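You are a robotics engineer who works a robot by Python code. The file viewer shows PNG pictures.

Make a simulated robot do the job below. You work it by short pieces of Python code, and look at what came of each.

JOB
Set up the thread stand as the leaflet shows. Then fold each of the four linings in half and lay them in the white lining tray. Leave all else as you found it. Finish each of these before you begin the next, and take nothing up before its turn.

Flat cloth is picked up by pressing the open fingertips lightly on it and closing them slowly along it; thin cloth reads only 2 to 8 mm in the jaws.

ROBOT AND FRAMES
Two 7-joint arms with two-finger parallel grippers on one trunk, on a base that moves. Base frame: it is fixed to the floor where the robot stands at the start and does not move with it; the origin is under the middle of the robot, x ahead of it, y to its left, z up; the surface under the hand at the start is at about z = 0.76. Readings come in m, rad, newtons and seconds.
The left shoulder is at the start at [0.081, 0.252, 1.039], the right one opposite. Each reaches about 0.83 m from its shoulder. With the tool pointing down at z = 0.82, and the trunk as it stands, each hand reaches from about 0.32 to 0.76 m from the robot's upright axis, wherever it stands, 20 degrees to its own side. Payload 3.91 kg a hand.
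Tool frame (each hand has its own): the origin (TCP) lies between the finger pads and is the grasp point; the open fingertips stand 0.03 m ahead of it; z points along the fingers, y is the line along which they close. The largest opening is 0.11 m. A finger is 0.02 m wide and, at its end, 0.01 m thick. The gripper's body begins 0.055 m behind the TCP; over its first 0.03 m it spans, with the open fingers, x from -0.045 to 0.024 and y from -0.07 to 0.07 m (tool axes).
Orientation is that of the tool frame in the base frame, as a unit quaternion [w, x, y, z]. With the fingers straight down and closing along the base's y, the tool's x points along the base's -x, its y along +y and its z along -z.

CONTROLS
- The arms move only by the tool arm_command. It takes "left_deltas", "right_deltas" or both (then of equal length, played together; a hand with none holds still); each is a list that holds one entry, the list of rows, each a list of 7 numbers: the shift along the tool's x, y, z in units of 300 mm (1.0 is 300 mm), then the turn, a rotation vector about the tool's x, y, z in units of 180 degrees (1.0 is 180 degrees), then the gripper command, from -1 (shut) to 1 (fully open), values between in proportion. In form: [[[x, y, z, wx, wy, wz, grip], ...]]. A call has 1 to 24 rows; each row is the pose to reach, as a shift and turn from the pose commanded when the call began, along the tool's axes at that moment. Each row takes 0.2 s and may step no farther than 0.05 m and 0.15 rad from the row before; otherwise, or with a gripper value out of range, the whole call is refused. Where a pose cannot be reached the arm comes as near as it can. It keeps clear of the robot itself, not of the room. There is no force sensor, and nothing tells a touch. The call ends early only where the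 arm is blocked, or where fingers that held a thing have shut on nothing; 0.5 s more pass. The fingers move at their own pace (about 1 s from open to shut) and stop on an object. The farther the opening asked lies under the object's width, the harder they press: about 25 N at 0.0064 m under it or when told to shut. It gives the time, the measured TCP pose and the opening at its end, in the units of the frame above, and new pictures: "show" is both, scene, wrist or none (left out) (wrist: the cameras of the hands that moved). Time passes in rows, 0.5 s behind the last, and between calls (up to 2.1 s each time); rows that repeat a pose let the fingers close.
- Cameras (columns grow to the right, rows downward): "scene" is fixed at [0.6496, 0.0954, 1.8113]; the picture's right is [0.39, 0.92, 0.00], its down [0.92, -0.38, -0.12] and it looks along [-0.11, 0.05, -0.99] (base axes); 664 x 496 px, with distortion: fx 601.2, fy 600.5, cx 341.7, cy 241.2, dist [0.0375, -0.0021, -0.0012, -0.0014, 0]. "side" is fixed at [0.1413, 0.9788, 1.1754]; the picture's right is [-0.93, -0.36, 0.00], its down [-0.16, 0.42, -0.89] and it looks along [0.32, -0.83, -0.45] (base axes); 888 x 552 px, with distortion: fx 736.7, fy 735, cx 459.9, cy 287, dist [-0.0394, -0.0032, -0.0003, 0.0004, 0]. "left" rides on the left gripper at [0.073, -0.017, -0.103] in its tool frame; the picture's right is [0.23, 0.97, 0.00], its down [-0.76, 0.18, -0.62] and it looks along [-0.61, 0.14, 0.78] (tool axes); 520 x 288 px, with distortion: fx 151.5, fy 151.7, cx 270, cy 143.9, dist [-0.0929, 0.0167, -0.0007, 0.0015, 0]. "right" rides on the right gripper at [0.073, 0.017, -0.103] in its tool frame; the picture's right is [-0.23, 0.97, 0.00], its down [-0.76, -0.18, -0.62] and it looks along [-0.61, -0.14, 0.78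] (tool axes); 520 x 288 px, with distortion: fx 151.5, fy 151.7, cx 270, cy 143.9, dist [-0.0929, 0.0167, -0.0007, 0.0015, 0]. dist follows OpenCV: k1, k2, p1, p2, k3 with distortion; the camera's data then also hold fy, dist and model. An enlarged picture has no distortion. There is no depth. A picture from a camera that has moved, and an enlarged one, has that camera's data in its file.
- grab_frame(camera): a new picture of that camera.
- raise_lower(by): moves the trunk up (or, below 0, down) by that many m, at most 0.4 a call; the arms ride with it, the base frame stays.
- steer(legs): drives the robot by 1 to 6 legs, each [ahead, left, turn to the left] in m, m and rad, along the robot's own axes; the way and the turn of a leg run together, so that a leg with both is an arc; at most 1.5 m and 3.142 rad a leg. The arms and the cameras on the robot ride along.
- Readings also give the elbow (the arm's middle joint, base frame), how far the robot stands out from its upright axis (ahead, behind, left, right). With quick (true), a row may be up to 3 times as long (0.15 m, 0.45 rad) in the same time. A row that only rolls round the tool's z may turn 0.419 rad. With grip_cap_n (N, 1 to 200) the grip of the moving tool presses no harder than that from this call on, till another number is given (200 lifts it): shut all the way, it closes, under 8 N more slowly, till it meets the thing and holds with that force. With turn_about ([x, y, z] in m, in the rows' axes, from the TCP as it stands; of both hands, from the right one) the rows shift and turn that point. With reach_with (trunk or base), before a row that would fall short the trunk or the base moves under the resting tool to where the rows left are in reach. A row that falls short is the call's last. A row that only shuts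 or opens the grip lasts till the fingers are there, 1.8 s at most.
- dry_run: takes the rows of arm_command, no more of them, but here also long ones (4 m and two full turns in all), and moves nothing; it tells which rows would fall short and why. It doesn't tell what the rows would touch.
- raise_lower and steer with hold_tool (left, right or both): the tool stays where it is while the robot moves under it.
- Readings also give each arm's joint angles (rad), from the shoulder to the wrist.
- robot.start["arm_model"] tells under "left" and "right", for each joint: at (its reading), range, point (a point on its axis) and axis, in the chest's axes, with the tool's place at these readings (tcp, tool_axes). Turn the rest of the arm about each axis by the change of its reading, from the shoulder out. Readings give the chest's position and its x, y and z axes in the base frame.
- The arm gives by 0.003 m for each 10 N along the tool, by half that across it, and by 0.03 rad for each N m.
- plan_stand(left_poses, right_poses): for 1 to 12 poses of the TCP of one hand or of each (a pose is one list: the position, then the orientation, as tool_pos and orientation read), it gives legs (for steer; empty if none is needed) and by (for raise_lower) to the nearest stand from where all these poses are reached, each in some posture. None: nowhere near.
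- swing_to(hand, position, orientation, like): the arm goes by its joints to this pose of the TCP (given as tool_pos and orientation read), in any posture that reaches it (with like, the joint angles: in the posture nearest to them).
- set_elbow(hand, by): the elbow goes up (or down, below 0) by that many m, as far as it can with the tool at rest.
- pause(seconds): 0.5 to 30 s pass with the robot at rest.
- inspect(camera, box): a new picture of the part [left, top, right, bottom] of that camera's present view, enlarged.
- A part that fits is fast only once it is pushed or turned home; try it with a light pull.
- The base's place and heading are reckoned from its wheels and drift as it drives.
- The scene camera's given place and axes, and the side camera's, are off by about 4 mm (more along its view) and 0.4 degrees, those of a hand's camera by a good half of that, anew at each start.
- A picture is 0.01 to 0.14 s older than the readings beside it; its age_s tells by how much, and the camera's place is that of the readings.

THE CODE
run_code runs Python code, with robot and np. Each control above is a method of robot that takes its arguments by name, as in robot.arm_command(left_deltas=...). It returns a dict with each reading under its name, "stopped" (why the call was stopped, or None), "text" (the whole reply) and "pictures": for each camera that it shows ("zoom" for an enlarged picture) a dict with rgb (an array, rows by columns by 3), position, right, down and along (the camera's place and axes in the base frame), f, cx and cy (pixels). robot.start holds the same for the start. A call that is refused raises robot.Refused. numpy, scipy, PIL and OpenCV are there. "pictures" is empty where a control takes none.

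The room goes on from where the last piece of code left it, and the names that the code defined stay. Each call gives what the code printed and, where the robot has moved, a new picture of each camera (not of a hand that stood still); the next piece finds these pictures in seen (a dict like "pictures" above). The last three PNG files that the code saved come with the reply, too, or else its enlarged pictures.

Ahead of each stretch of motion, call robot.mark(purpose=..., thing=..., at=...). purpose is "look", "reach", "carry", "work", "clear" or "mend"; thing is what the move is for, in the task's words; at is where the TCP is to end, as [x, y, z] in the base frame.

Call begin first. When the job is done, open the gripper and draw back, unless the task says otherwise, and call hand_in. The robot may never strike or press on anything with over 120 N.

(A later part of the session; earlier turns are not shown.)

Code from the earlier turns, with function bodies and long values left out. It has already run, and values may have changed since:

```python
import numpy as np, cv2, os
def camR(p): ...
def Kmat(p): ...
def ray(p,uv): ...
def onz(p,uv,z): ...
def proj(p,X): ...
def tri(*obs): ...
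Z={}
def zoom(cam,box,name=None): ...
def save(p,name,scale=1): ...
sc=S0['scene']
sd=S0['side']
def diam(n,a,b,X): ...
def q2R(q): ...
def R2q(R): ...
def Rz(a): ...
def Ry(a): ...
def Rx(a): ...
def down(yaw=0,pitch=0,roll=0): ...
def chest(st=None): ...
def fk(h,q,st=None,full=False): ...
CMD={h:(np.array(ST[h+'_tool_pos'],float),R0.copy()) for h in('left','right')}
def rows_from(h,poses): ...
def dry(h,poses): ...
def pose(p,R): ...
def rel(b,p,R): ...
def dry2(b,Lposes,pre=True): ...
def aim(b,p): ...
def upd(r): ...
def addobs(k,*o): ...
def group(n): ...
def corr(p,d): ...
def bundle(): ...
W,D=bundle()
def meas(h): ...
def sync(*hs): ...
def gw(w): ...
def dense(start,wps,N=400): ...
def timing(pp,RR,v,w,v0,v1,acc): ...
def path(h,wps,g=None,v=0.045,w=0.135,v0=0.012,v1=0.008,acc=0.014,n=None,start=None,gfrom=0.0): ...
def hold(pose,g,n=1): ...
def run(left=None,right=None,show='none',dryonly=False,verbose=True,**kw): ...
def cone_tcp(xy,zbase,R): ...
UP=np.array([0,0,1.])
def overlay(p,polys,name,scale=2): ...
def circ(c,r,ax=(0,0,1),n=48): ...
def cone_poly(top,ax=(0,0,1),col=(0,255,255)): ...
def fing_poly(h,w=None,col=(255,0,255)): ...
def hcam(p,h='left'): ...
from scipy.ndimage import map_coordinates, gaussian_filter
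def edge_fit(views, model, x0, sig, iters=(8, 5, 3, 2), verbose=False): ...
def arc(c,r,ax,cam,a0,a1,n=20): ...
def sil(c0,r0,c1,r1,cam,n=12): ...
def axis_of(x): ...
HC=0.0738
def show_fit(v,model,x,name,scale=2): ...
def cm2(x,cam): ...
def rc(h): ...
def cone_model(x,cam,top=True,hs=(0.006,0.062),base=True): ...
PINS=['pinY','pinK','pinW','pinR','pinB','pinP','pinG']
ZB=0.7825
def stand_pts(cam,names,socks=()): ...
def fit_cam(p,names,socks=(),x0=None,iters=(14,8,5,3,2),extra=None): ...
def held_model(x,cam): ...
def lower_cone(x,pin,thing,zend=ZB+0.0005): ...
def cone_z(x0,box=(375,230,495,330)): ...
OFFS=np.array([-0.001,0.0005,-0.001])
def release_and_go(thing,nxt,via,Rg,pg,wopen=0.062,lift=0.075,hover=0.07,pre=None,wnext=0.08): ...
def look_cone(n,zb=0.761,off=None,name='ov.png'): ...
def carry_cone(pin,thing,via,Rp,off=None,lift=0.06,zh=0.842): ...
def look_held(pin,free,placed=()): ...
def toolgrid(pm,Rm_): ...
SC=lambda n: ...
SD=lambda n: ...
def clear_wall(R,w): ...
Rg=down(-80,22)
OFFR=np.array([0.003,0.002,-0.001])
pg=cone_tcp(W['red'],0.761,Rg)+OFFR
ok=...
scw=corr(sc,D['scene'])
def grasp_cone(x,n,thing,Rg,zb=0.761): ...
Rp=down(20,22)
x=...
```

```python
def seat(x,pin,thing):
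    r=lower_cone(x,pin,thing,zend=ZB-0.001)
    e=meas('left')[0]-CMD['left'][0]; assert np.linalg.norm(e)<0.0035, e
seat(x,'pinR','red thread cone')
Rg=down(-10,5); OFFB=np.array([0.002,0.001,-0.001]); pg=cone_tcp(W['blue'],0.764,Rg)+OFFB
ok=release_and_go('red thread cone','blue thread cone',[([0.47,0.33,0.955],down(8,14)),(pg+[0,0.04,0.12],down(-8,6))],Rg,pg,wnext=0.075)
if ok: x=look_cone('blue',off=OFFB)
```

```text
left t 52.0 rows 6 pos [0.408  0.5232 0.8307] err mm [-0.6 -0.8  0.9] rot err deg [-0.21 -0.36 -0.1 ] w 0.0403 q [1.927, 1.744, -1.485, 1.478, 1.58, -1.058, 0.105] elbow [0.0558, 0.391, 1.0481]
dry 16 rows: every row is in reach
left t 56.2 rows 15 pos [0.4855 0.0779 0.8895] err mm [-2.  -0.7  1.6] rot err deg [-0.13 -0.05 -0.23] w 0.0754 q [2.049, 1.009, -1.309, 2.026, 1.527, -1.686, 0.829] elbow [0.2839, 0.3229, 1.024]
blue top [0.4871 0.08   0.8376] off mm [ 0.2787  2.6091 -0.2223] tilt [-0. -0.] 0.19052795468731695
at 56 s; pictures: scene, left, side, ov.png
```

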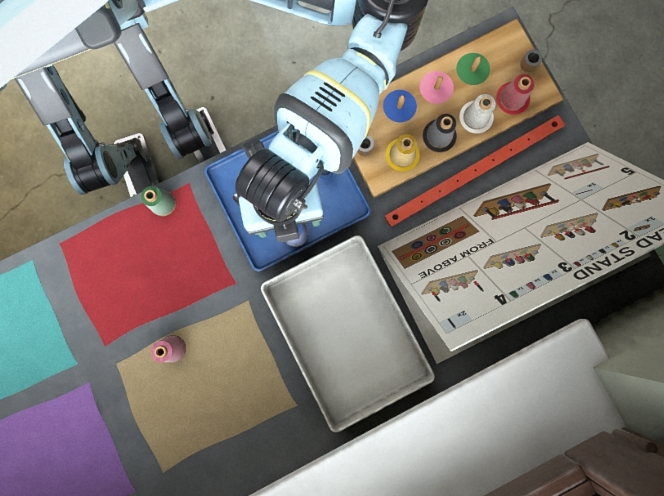

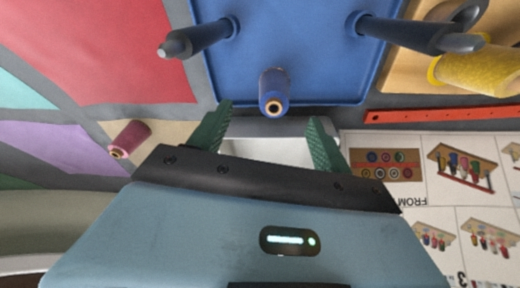

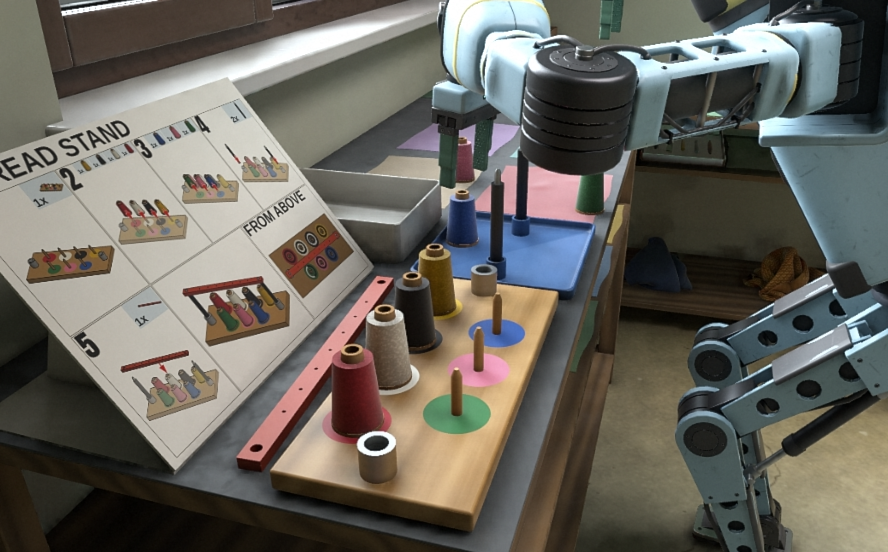

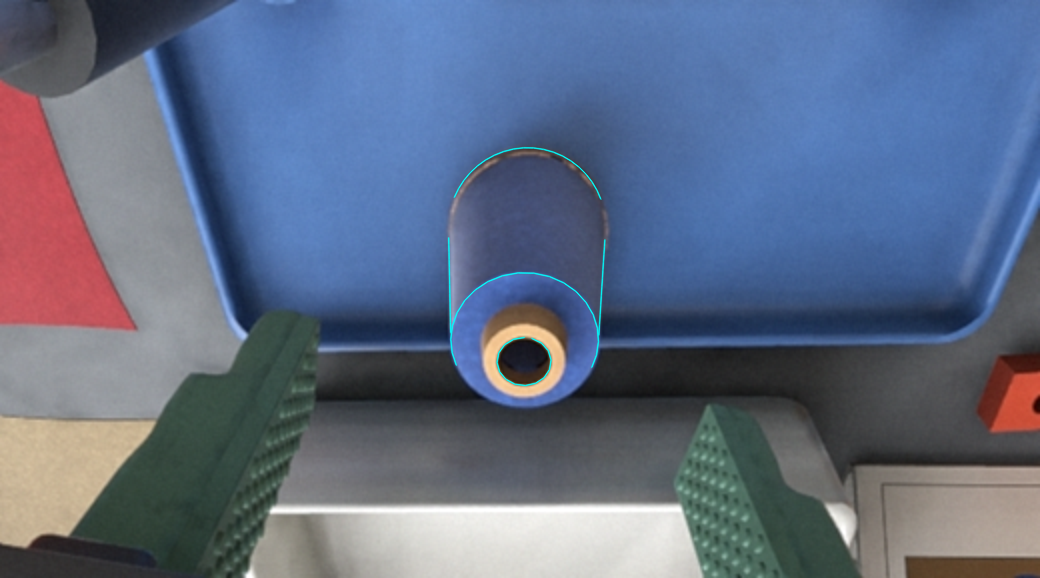

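```python
grasp_cone(x,'blue','blue thread cone',Rg,zb=0.765)
Rp=down(12,5)
if carry_cone('pinB','blue thread cone',[([0.472,0.19,0.945],down(-2,5)),([0.39,0.295,0.945],down(8,5))],Rp,lift=0.07):
    x=look_held('pinB',PINS[4:],['pinY','pinK','pinW'])
```

```text
dry 5 rows: every row is in reach
left t 58.5 rows 5 pos [0.4866 0.081  0.8184] err mm [ 0.1  0.7 -0. ] rot err deg [-0.15 -0.17  0.  ] w 0.04 q [1.929, 1.023, -1.389, 2.026, 1.395, -1.546, 0.819] elbow [0.277, 0.325, 0.999]
dry 12 rows: every row is in reach
left t 61.3 rows 12 pos [0.3471 0.3342 0.8969] err mm [ 0.3 -0.7  1. ] rot err deg [0.12 0.4  0.18] w 0.04 q [2.068, 1.815, -1.344, 2.091, 1.618, -1.611, 0.496] elbow [0.0311, 0.388, 1.05]
cam corr [ 0.9104 -0.776   1.2488] [ 0.2269 -0.0841  0.1292] 0.1611911812215952
cone [ 0.3489  0.3341  0.8434  0.0119 -0.0133] 0.2173312552920541 in hand [-0.2769  0.3253  0.204 ] to pin mm [  0.1776   0.573  -14.4845]
at 61 s; pictures: scene, left, side, ov.png, ov2.png
```

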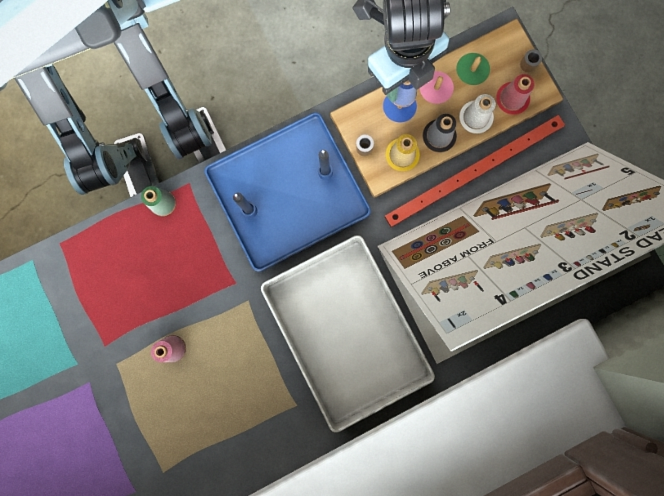

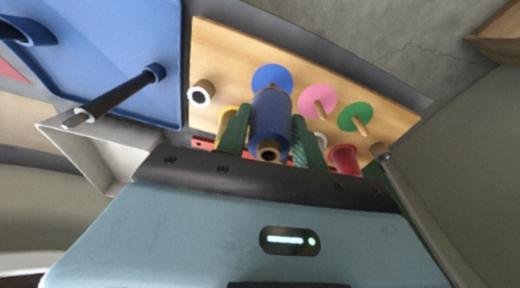

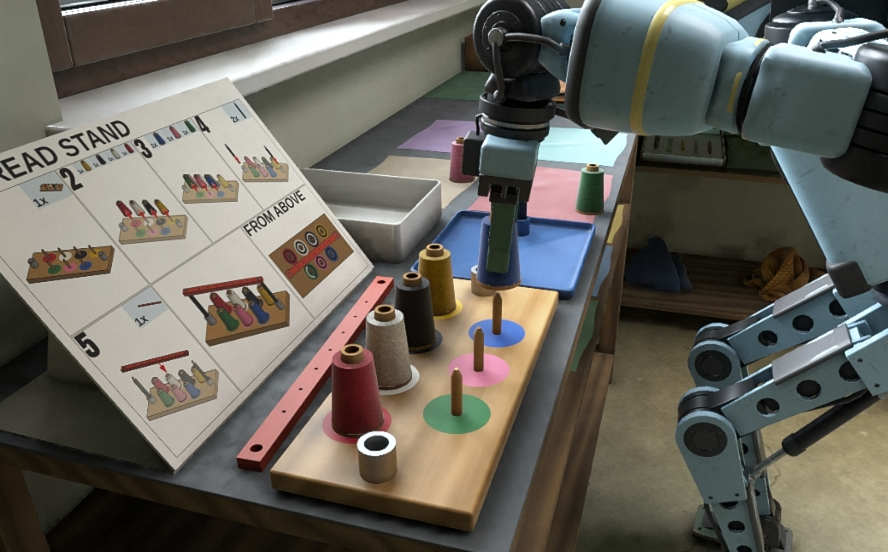

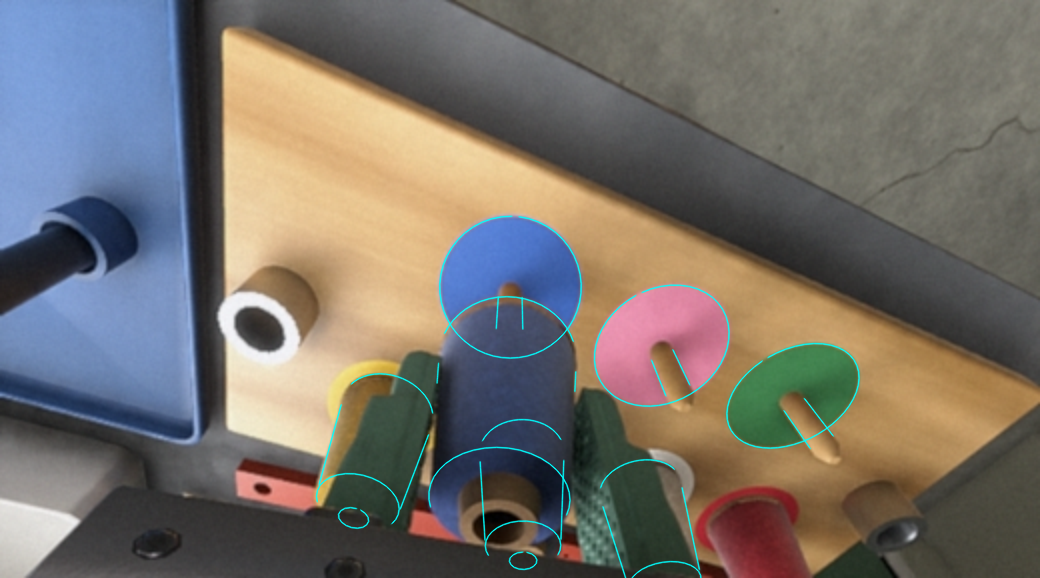

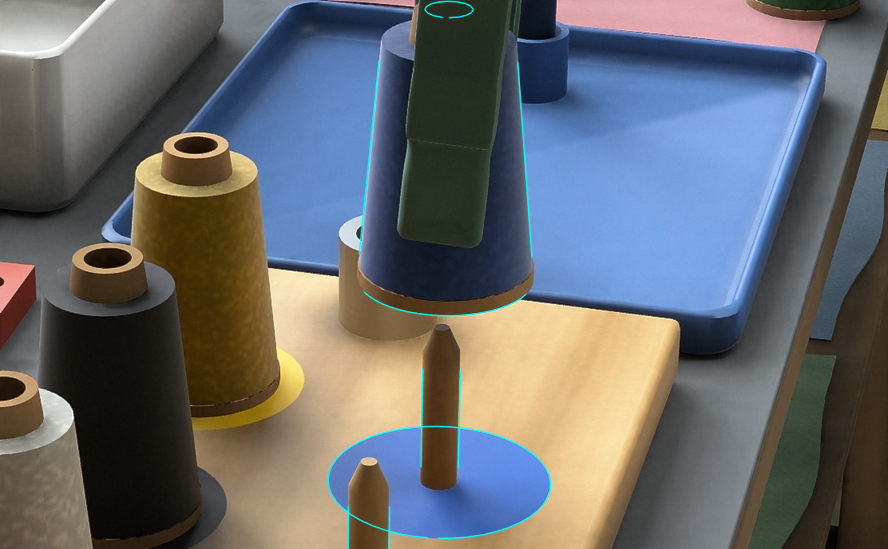

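```python
seat(x,'pinB','blue thread cone')
Rg=down(-18,15); pg=cone_tcp(W['pink'],0.761,Rg)+np.array([0.003,0.003,-0.001])
ok=release_and_go('blue thread cone','pink thread cone',[([0.42,0.25,0.96],down(5,8)),([0.54,-0.03,0.955],down(-10,13))],Rg,pg,wnext=0.075)
if ok: x=look_cone('pink')
```

```text
left t 62.8 rows 6 pos [0.347  0.3355 0.8356] err mm [ 0.4 -0.   0.6] rot err deg [ 0.04 -0.09 -0.02] w 0.04 q [1.97, 1.833, -1.466, 2.096, 1.543, -1.395, 0.487] elbow [0.027, 0.387, 1.052]
dry 19 rows: every row is in reach
left t 67.4 rows 18 pos [ 0.5899 -0.1881  0.8859] err mm [-0.6 -0.7  1.4] rot err deg [ 0.04 -0.02  0.01] w 0.0751 q [2.103, 0.23, -1.412, 1.459, 1.297, -1.552, 0.901] elbow [0.4121, 0.1031, 1.0279]
pink top [ 0.5935 -0.1885  0.8355] off mm [2.2985 3.0635 0.7126] tilt [ 0.0001 -0.0001] 0.2685275458488271
at 67 s; pictures: scene, left, side, ov.png
```

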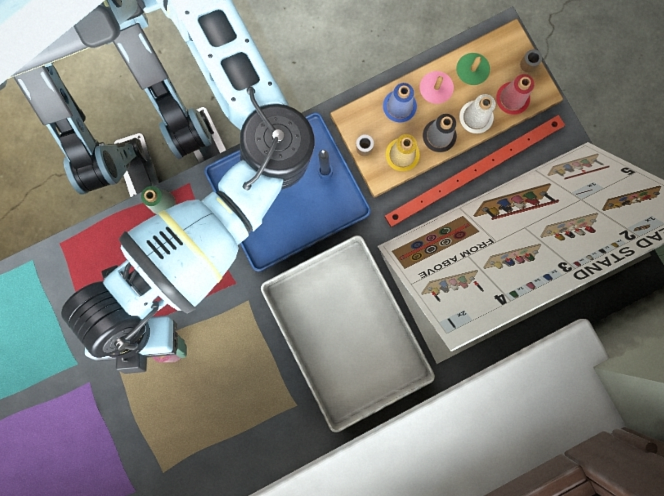

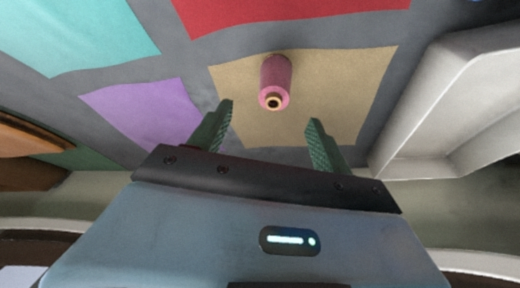

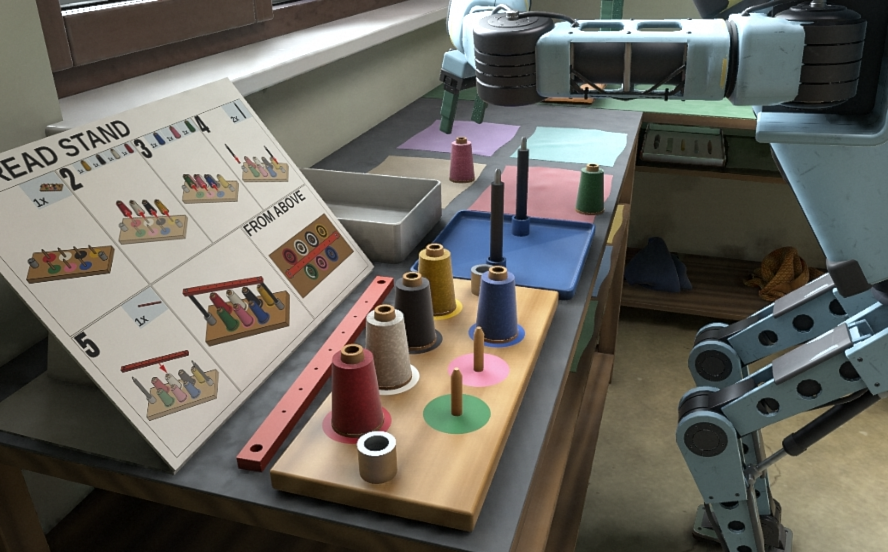

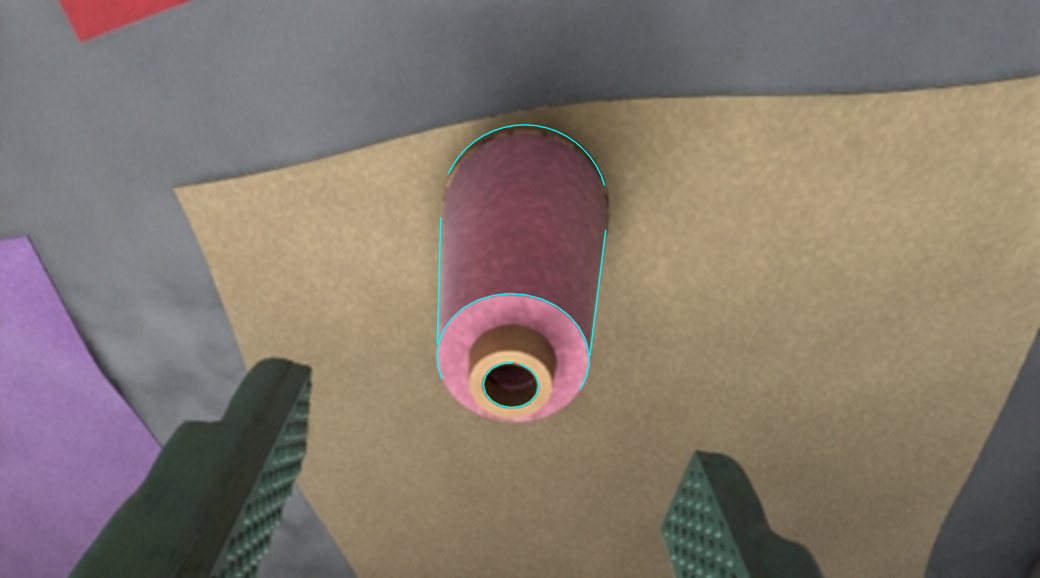

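```python
grasp_cone(x,'pink','pink thread cone',Rg,zb=0.762)
Rp=down(15,15)
if carry_cone('pinP','pink thread cone',[([0.545,0.0,0.945],down(-8,15)),([0.46,0.26,0.955],down(6,15))],Rp,lift=0.06):
    x=look_held('pinP',PINS[5:],['pinB'])
```

```text
dry 5 rows: every row is in reach
left t 69.7 rows 5 pos [ 0.5913 -0.1878  0.8152] err mm [-0.2 -0.2  0.2] rot err deg [-0.12 -0.22  0.12] w 0.0403 q [2.005, 0.236, -1.484, 1.454, 1.21, -1.44, 0.911] elbow [0.4091, 0.105, 0.9931]
dry 20 rows: every row is in reach
left t 74.1 rows 20 pos [0.3408 0.4092 0.8951] err mm [ 2.5  1.5 -0.4] rot err deg [-0.07  0.05 -0.41] w 0.0403 q [2.101, 1.951, -1.414, 1.977, 1.559, -1.41, 0.291] elbow [-0.0131, 0.3781, 1.05]
cam corr [ 0.8896 -1.0005  2.1942] [ 0.3596 -0.0495  0.1808] 0.21972156310949972
cone [ 0.3442  0.4094  0.8433  0.0142 -0.0008] 0.22983899313858092 in hand [-1.2561  0.2628  0.5383] to pin mm [ -1.1508  -1.228  -14.4213]
at 74 s; pictures: scene, left, side, ov.png, ov2.png
```

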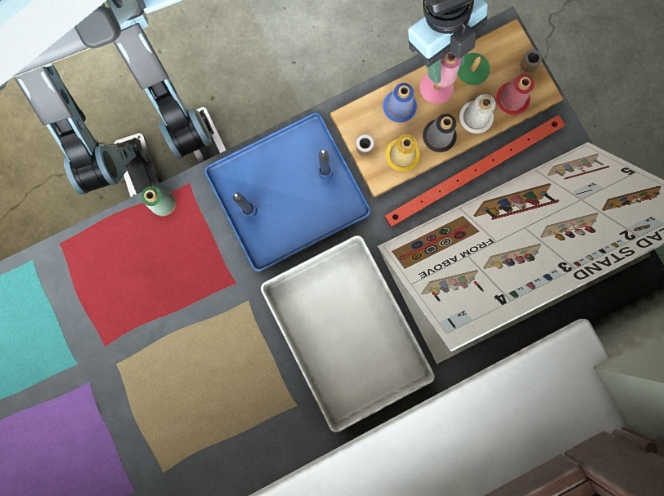

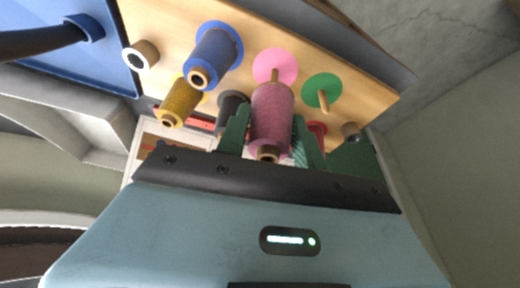

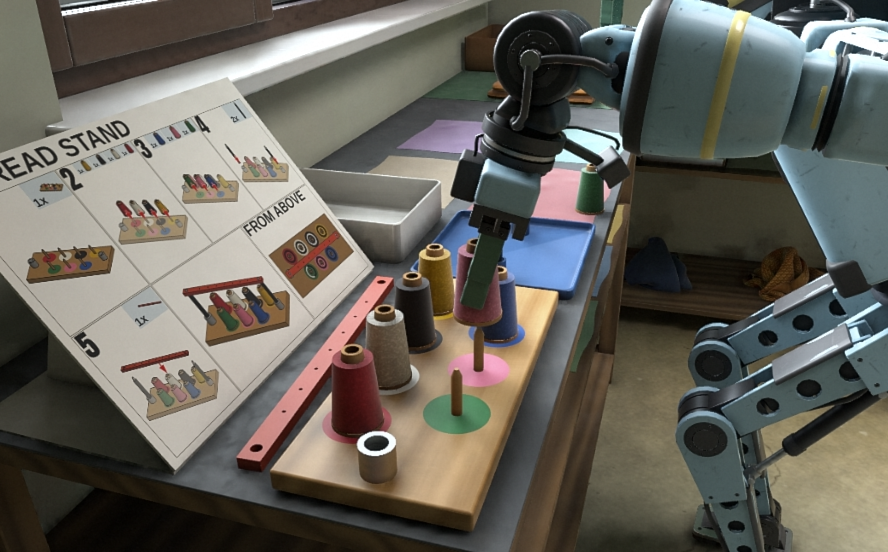

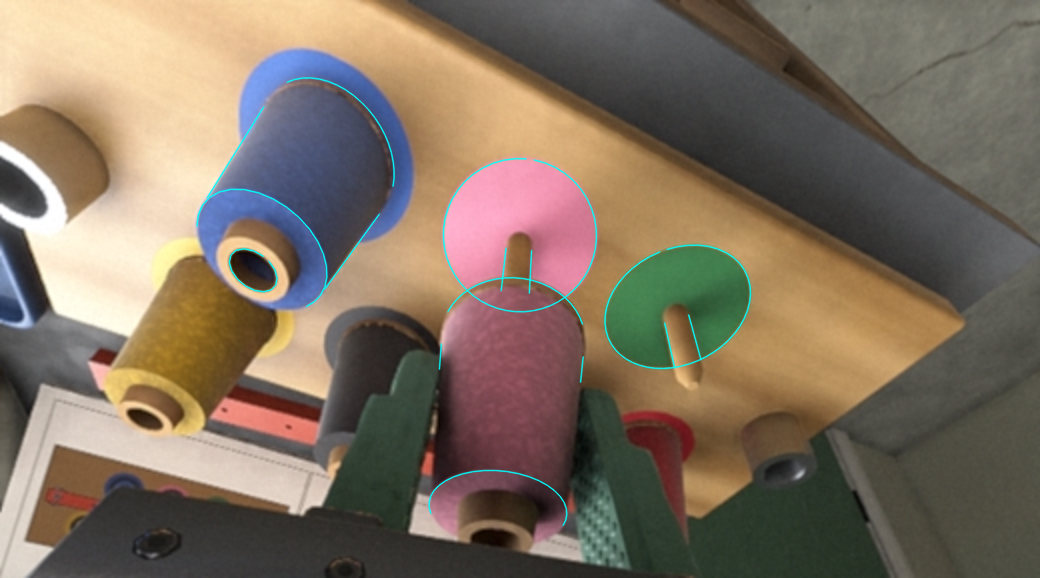

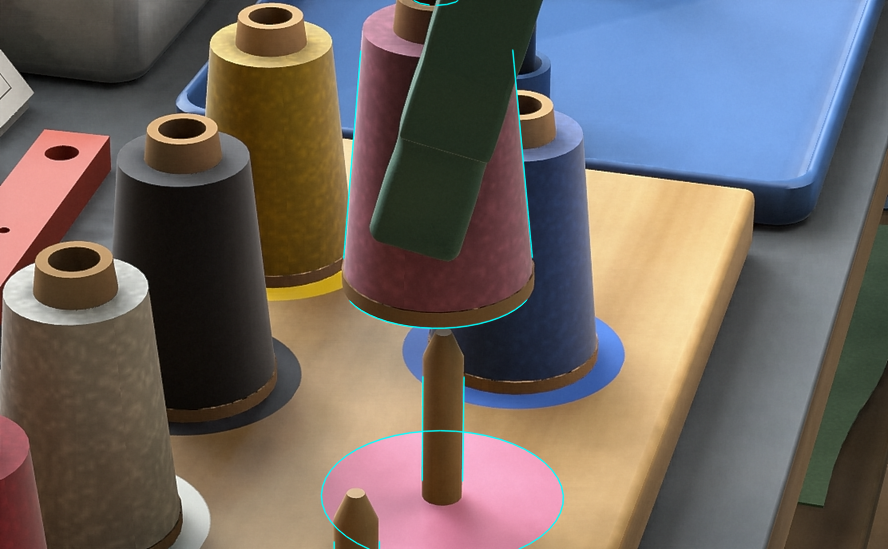

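```python
seat(x,'pinP','pink thread cone')
Rg=down(-18,5); pg=cone_tcp(W['green'],0.761,Rg)+np.array([0.003,0.002,-0.001])
ok=release_and_go('pink thread cone','green thread cone',[([0.375,0.24,0.968],down(5,9)),([0.375,0.0,0.966],down(-12,5)),(pg+[0.002,0.01,0.105],Rg)],Rg,pg,wnext=0.075)
if ok: x=look_cone('green')
```

```text
left t 75.6 rows 6 pos [0.3397 0.4077 0.8344] err mm [ 0.8 -0.3  1.2] rot err deg [0.26 0.02 0.02] w 0.0403 q [2.059, 1.965, -1.571, 1.998, 1.484, -1.211, 0.312] elbow [-0.017, 0.377, 1.0479]
dry 18 rows: every row is in reach
left t 80.1 rows 17 pos [ 0.35   -0.1164  0.8847] err mm [ 1.5 -0.4 -0.2] rot err deg [ 0.18 -0.13  0.27] w 0.0751 q [2.119, 0.497, -1.405, 2.339, 1.559, -1.7, 1.527] elbow [0.3879, 0.1891, 1.0319]
green top [ 0.3487 -0.1157  0.8338] off mm [ 2.0159  2.7423 -1.0042] tilt [-0. -0.] 0.2109664737632629
at 80 s; pictures: scene, left, side, ov.png
```

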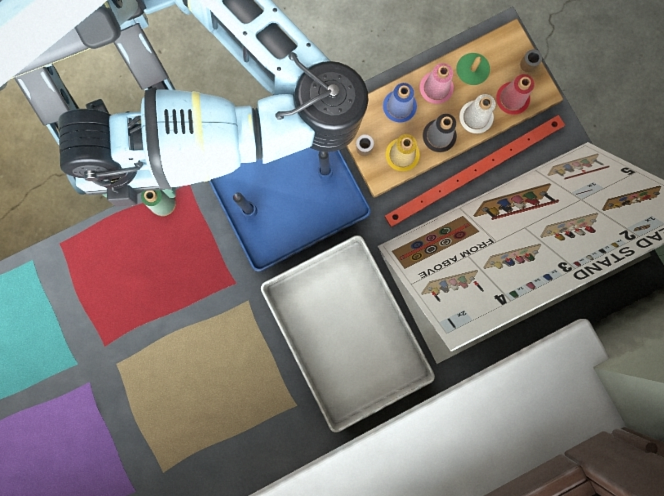

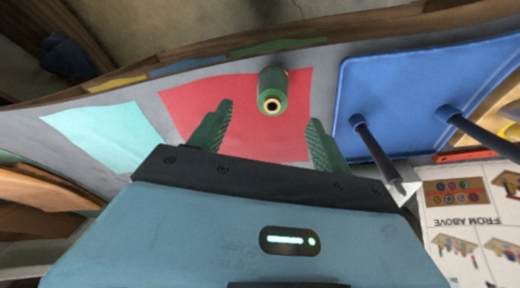

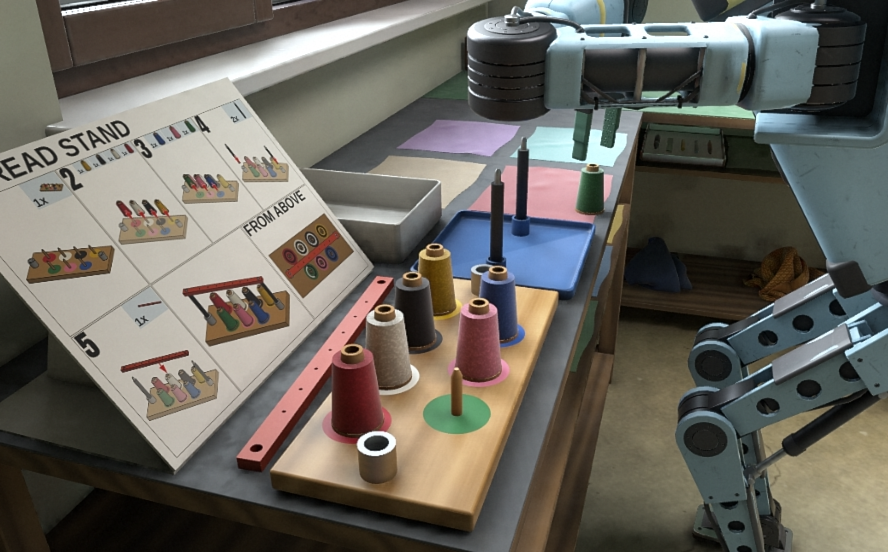

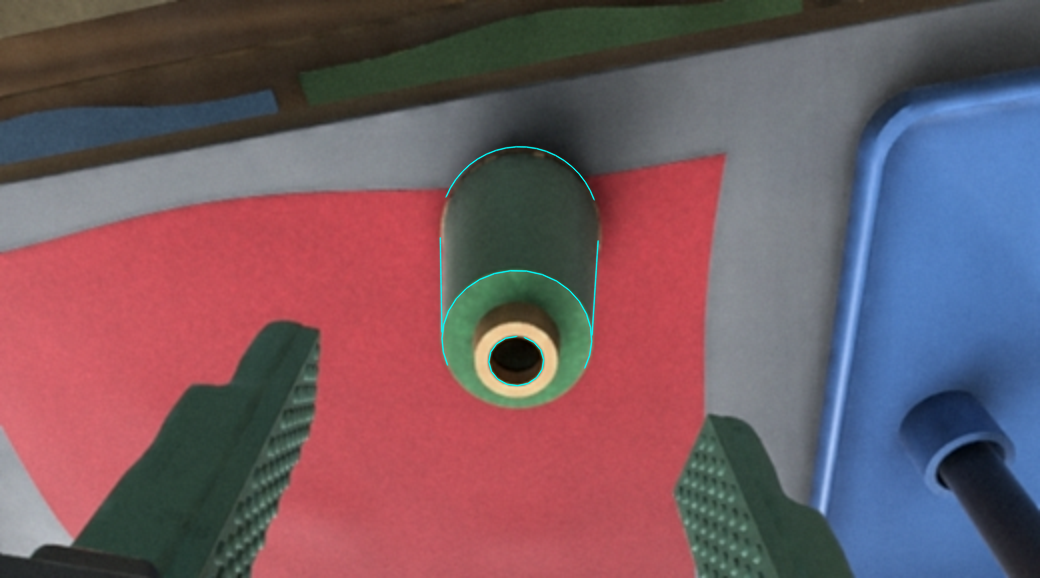

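```python
grasp_cone(x,'green','green thread cone',Rg,zb=0.762)
Rp=down(15,5)
if carry_cone('pinG','green thread cone',[([0.358,-0.02,0.97],down(-12,5)),([0.355,0.2,0.975],down(2,5)),([0.342,0.41,0.945],down(12,5))],Rp,lift=0.07):
    x=look_held('pinG',PINS[6:],['pinB','pinP'])
```

```text
dry 5 rows: every row is in reach
left t 81.9 rows 5 pos [ 0.3478 -0.1151  0.8157] err mm [0.  0.2 0.3] rot err deg [-0.13  0.03 -0.08] w 0.0394 q [1.998, 0.517, -1.548, 2.349, 1.347, -1.62, 1.51] elbow [0.3819, 0.1951, 0.9909]
dry 19 rows: every row is in reach
left t 86.2 rows 19 pos [0.3345 0.4821 0.8966] err mm [ 0.  -0.1  0.7] rot err deg [-0.18 -0.11 -0.06] w 0.0394 q [2.035, 1.834, -1.349, 1.62, 1.606, -1.587, 0.056] elbow [0.025, 0.3868, 1.0527]
cam corr [ 1.0717 -0.9845  1.8643] [ 0.4632 -0.12    0.2037] 0.042082550676462264
cone [ 0.3376  0.4824  0.8419  0.0033 -0.0165] 0.21454721608578134 in hand [ 0.7705  1.0262 -1.6158] to pin mm [ -0.8835  -0.4366 -13.0743]
at 86 s; pictures: scene, left, side, ov.png, ov2.png
```

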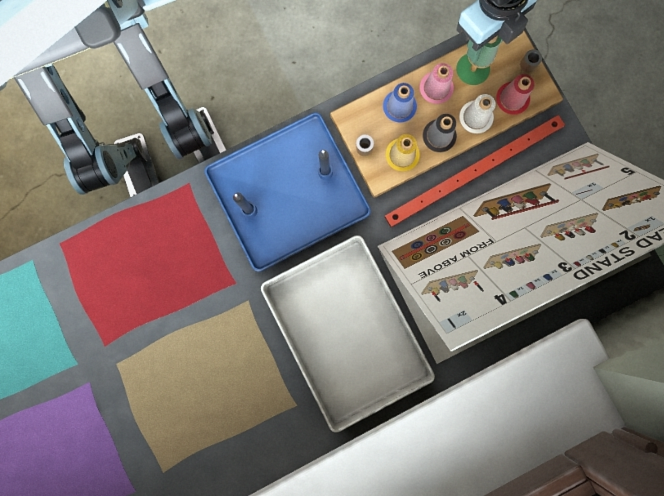

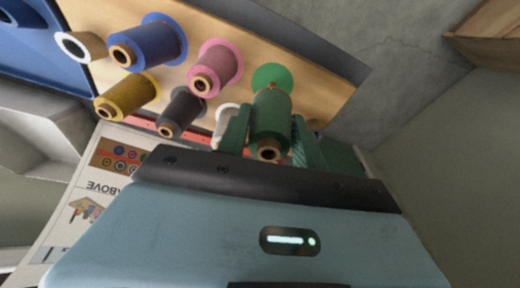

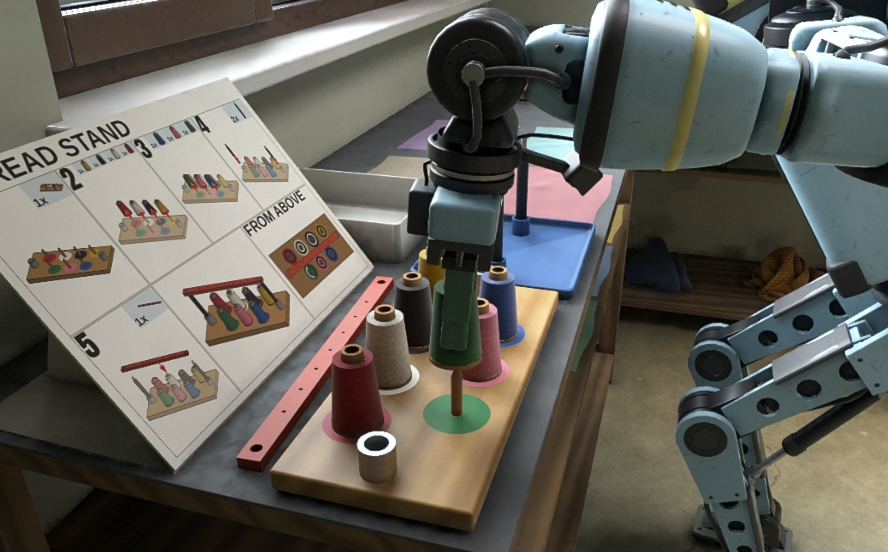

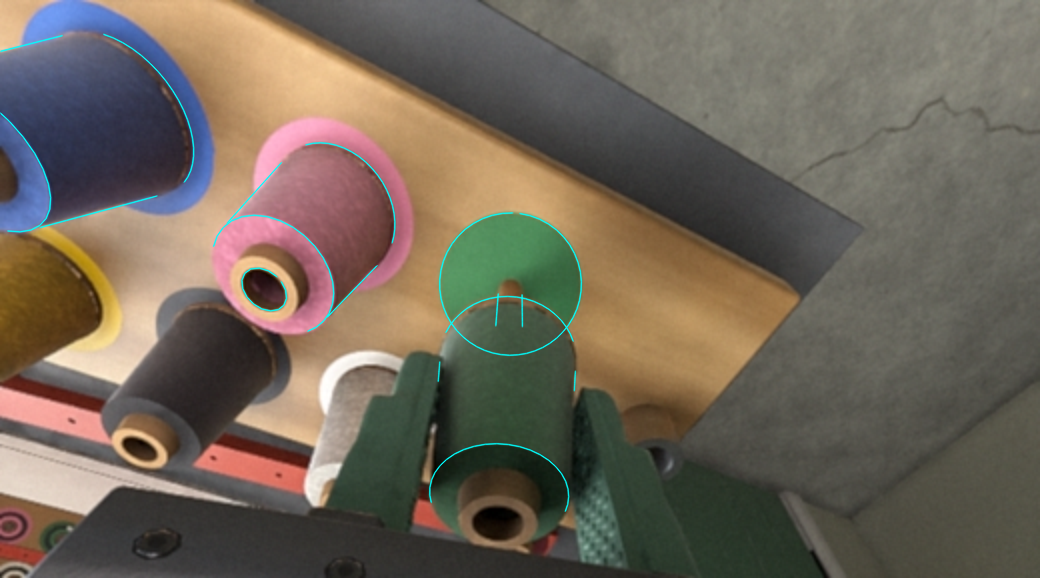

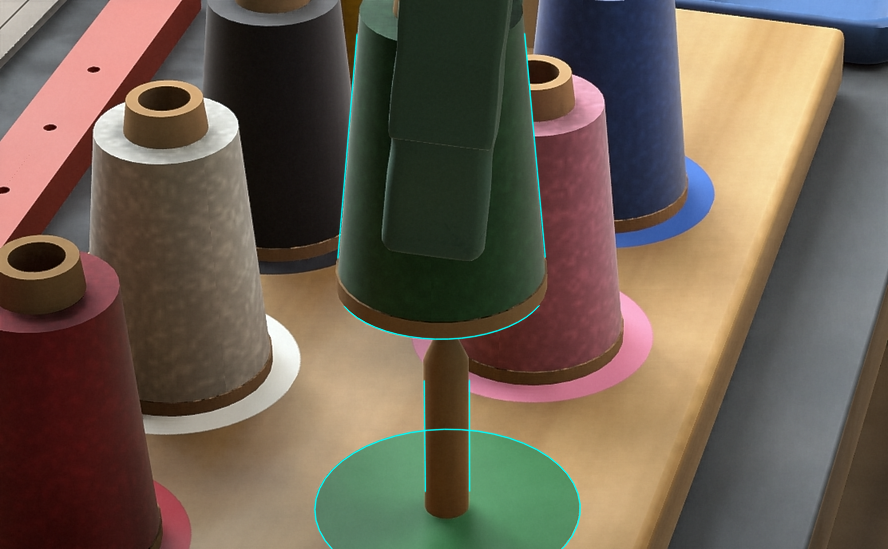

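```python
seat(x,'pinG','green thread cone')
Rg=down(8,0); OFFP=np.array([0.0,0.001,-0.001]); pg=np.r_[W['post1'][:2],0.872]+OFFP
ok=release_and_go('green thread cone','first post',[([0.375,0.33,0.955],down(11,2))],Rg,pg,wnext=0.055,hover=0.08)
def post_model(x,cam,hs=(-0.09,-0.005),top=True):
    s=x[:3];a=axis_of(x)   # s = centre of the shoulder
    o=sil(s+a*hs[0],0.008,s+a*hs[1],0.008,cam,20)
    if top: o+=[arc(s,0.008,a,cam,-80,80,12)]+sil(s+a*0.002,0.004,s+a*0.011,0.004,cam,6)
    return o
def look_post(n):
    c=hcam(robot.grab_frame(camera='left')['pictures']['left']);s0=W[n]-UP*0.018
    u=proj(c,[s0,s0-UP*0.11]).mean(0)
    p=hcam(zoom('left',[u[0]-75,max(u[1]-55,0),u[0]+75,u[1]+55]))
    m=lambda x,cam:post_model(x,cam)+[arc(x[:3]-UP*0.1015,0.0125,UP,cam,-100,100)]
    x,e=edge_fit([p],m,np.r_[s0+OFFP,0,0],[.005,.005,.0003,.0005,.0005],iters=(14,8,5,3,2))
    print(n,x,(x[:3]-s0)*1000,e);show_fit(p,m,x,'ov.png');return x
if ok: x=look_post('post1')
```

```text
left t 87.7 rows 6 pos [0.3338 0.4828 0.8363] err mm [0.4 0.2 0.1] rot err deg [ 0.28 -0.02  0.1 ] w 0.0394 q [2.005, 1.841, -1.504, 1.62, 1.618, -1.4, 0.045] elbow [0.0238, 0.386, 1.0499]
dry 13 rows: every row is in reach
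left t 91.4 rows 12 pos [0.4064 0.1683 0.9495] err mm [ 0.3 -0.6 -1.5] rot err deg [0.46 0.03 0.14] w 0.0554 q [2.136, 1.312, -1.208, 2.15, 1.754, -1.864, 1.009] elbow [0.1951, 0.3721, 1.0471]
post1 [ 0.4086  0.1702  0.8874 -0.      0.    ] [ 2.493   2.3248 -1.0066] 0.27677539328837947
at 91 s; pictures: scene, left, side, ov.png
```

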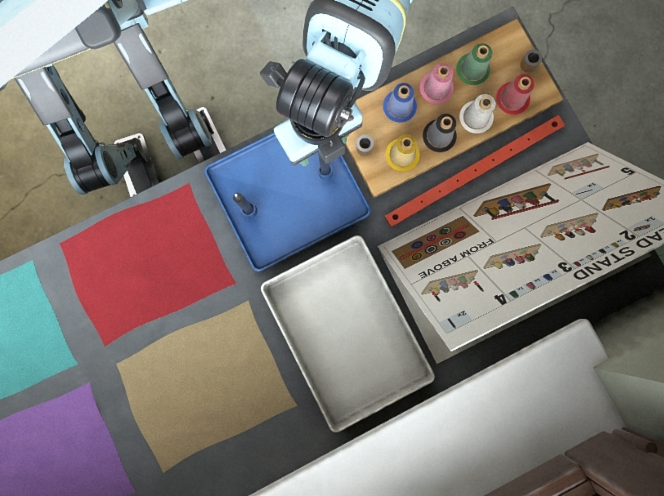

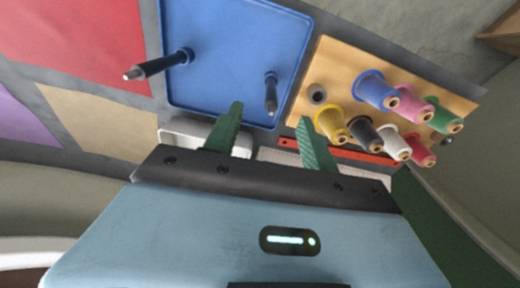

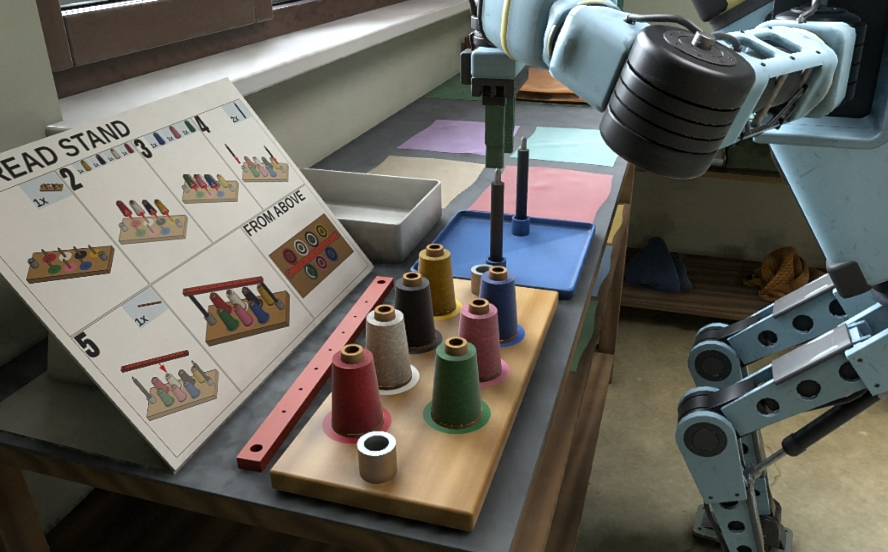

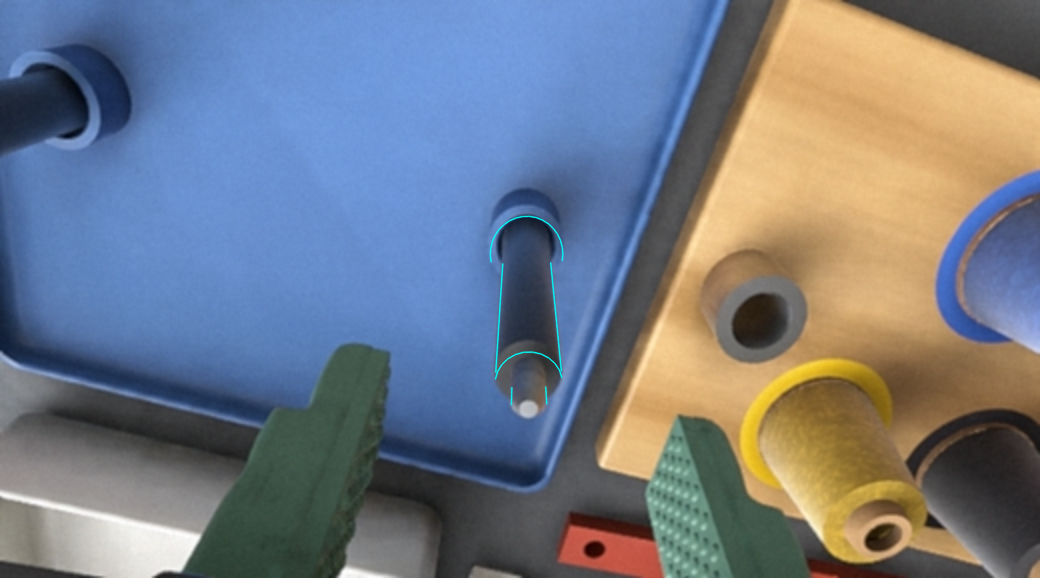

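```python
def look_post(n):
    c=hcam(robot.grab_frame(camera='left')['pictures']['left']);u=proj(c,W[n])
    p=hcam(zoom('left',[u[0]-44,u[1]-24,u[0]+44,u[1]+24]));u=proj(p,W[n]+OFFP)
    g=gaussian_filter(p['rgb'].astype(float).min(2),2);yy,xx=np.mgrid[:g.shape[0],:g.shape[1]]
    g=g*((xx-u[0])**2+(yy-u[1])**2<22**2);m=g>g.max()*0.88;t=(xx[m].mean(),yy[m].mean())
    X=onz(p,t,W[n][2]-0.001);print(n,X,(X-W[n])*1000)
    overlay(p,[(X,(255,0,0))]+[(q,(0,255,255)) for q in post_model(np.r_[X-UP*0.018,0,0],p)],'ov3.png');return X
X=look_post('post1')
assert np.linalg.norm(X-W['post1'])<0.005
def grasp_post(X,thing,Rg):
    pg=np.r_[X[:2],0.871];sync('left')
    L=path('left',[(pg+UP*0.05,Rg),(pg,Rg)],v=0.028);L+=hold(L[-1],-1,1)
    assert 'every row' in run(L,dryonly=True)
    robot.mark(purpose='reach',thing=thing,at=list(pg))
    r=run(L);assert 0.011<r['left_width']<0.019
grasp_post(X,'first post',Rg)
a=zoom('side',[440,110,560,290],'sd_p'); a=zoom('left',[200,60,340,160])
```

```text
post1 [0.4065 0.1691 0.9054] [ 0.342   1.2077 -1.    ]
dry 5 rows: every row is in reach
left t 93.3 rows 5 pos [0.4063 0.1694 0.8709] err mm [-0.2  0.3 -0.1] rot err deg [-0.36  0.2   0.02] w 0.0151 q [1.96, 1.361, -1.278, 2.196, 1.602, -1.676, 0.976] elbow [0.1799, 0.3771, 1.0282]
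at 93 s; pictures: scene, left, side, ov3.png
```

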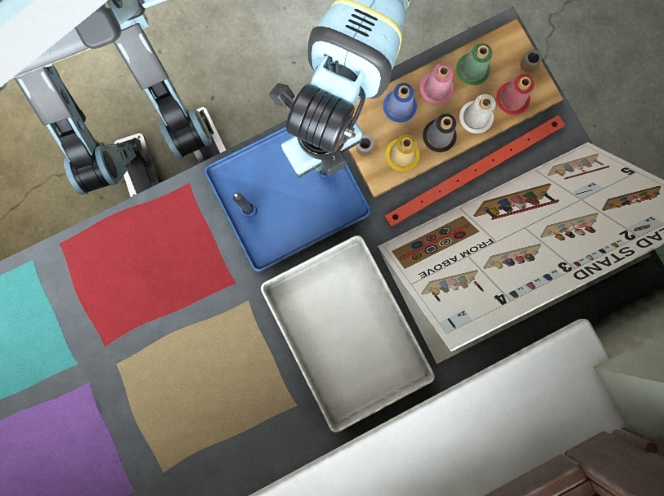

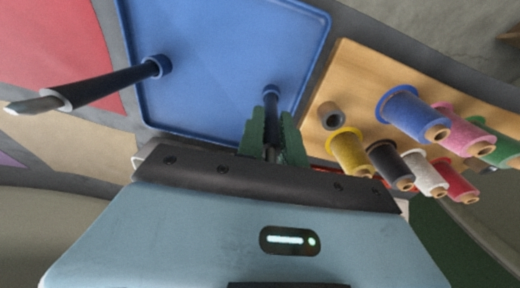

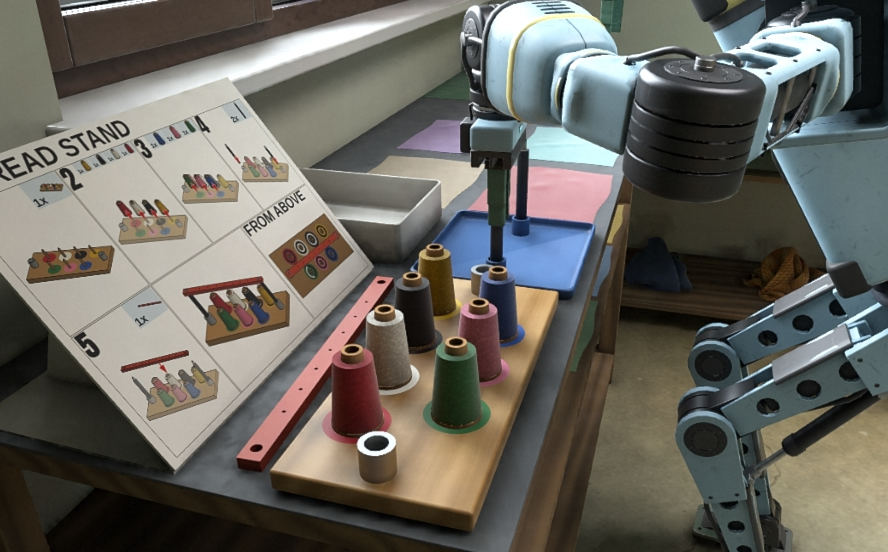

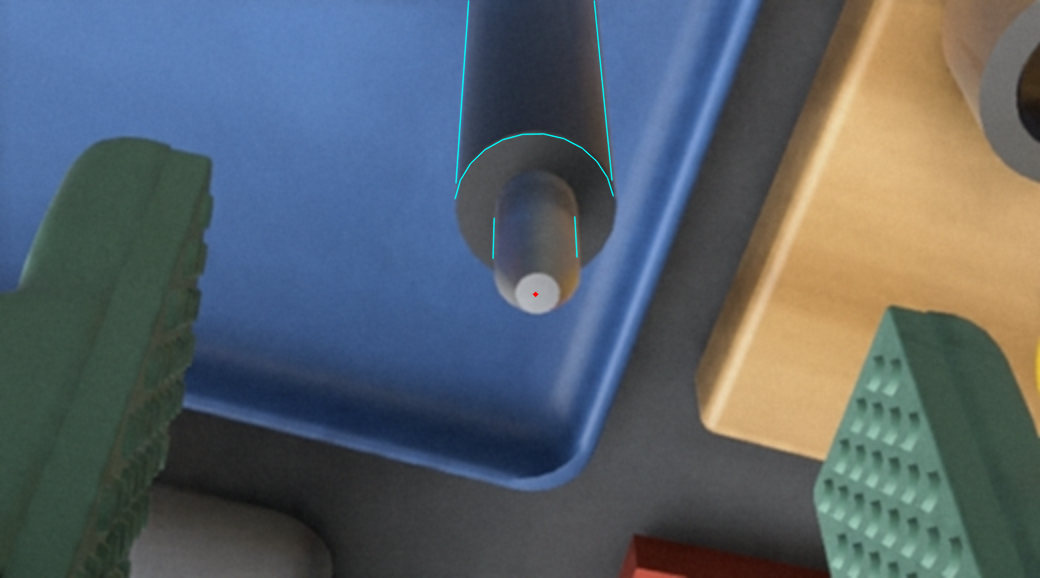

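```python
sync('left');p0,R=CMD['left'];Rp=down(18,0)
ph=np.r_[W['sockL'][:2],0.931]+OFFS
L=path('left',[(p0+UP*0.06,R),([0.398,0.235,0.98],down(10)),([0.378,0.50,0.985],down(16)),(ph+UP*0.03,Rp),(ph,Rp)],v0=0.008,acc=0.011)
if 'every row' in run(L,dryonly=True):
    robot.mark(purpose='carry',thing='first post',at=list(ph-UP*0.04))
    run(L)
    a=zoom('left',[190,10,350,130],'l5'); a=zoom('side',[310,300,440,490],'sd_h')
```

```text
dry 15 rows: every row is in reach
left t 96.7 rows 15 pos [0.367  0.5761 0.9305] err mm [ 1.  -0.1  0.5] rot err deg [ 0.02 -0.11 -0.17] w 0.0148 q [1.977, 1.501, -1.063, 0.946, 1.363, -1.829, -0.271] elbow [0.133, 0.3871, 1.0481]
at 97 s; pictures: scene, left, side, 257_zoom.png, 258_zoom.png
```

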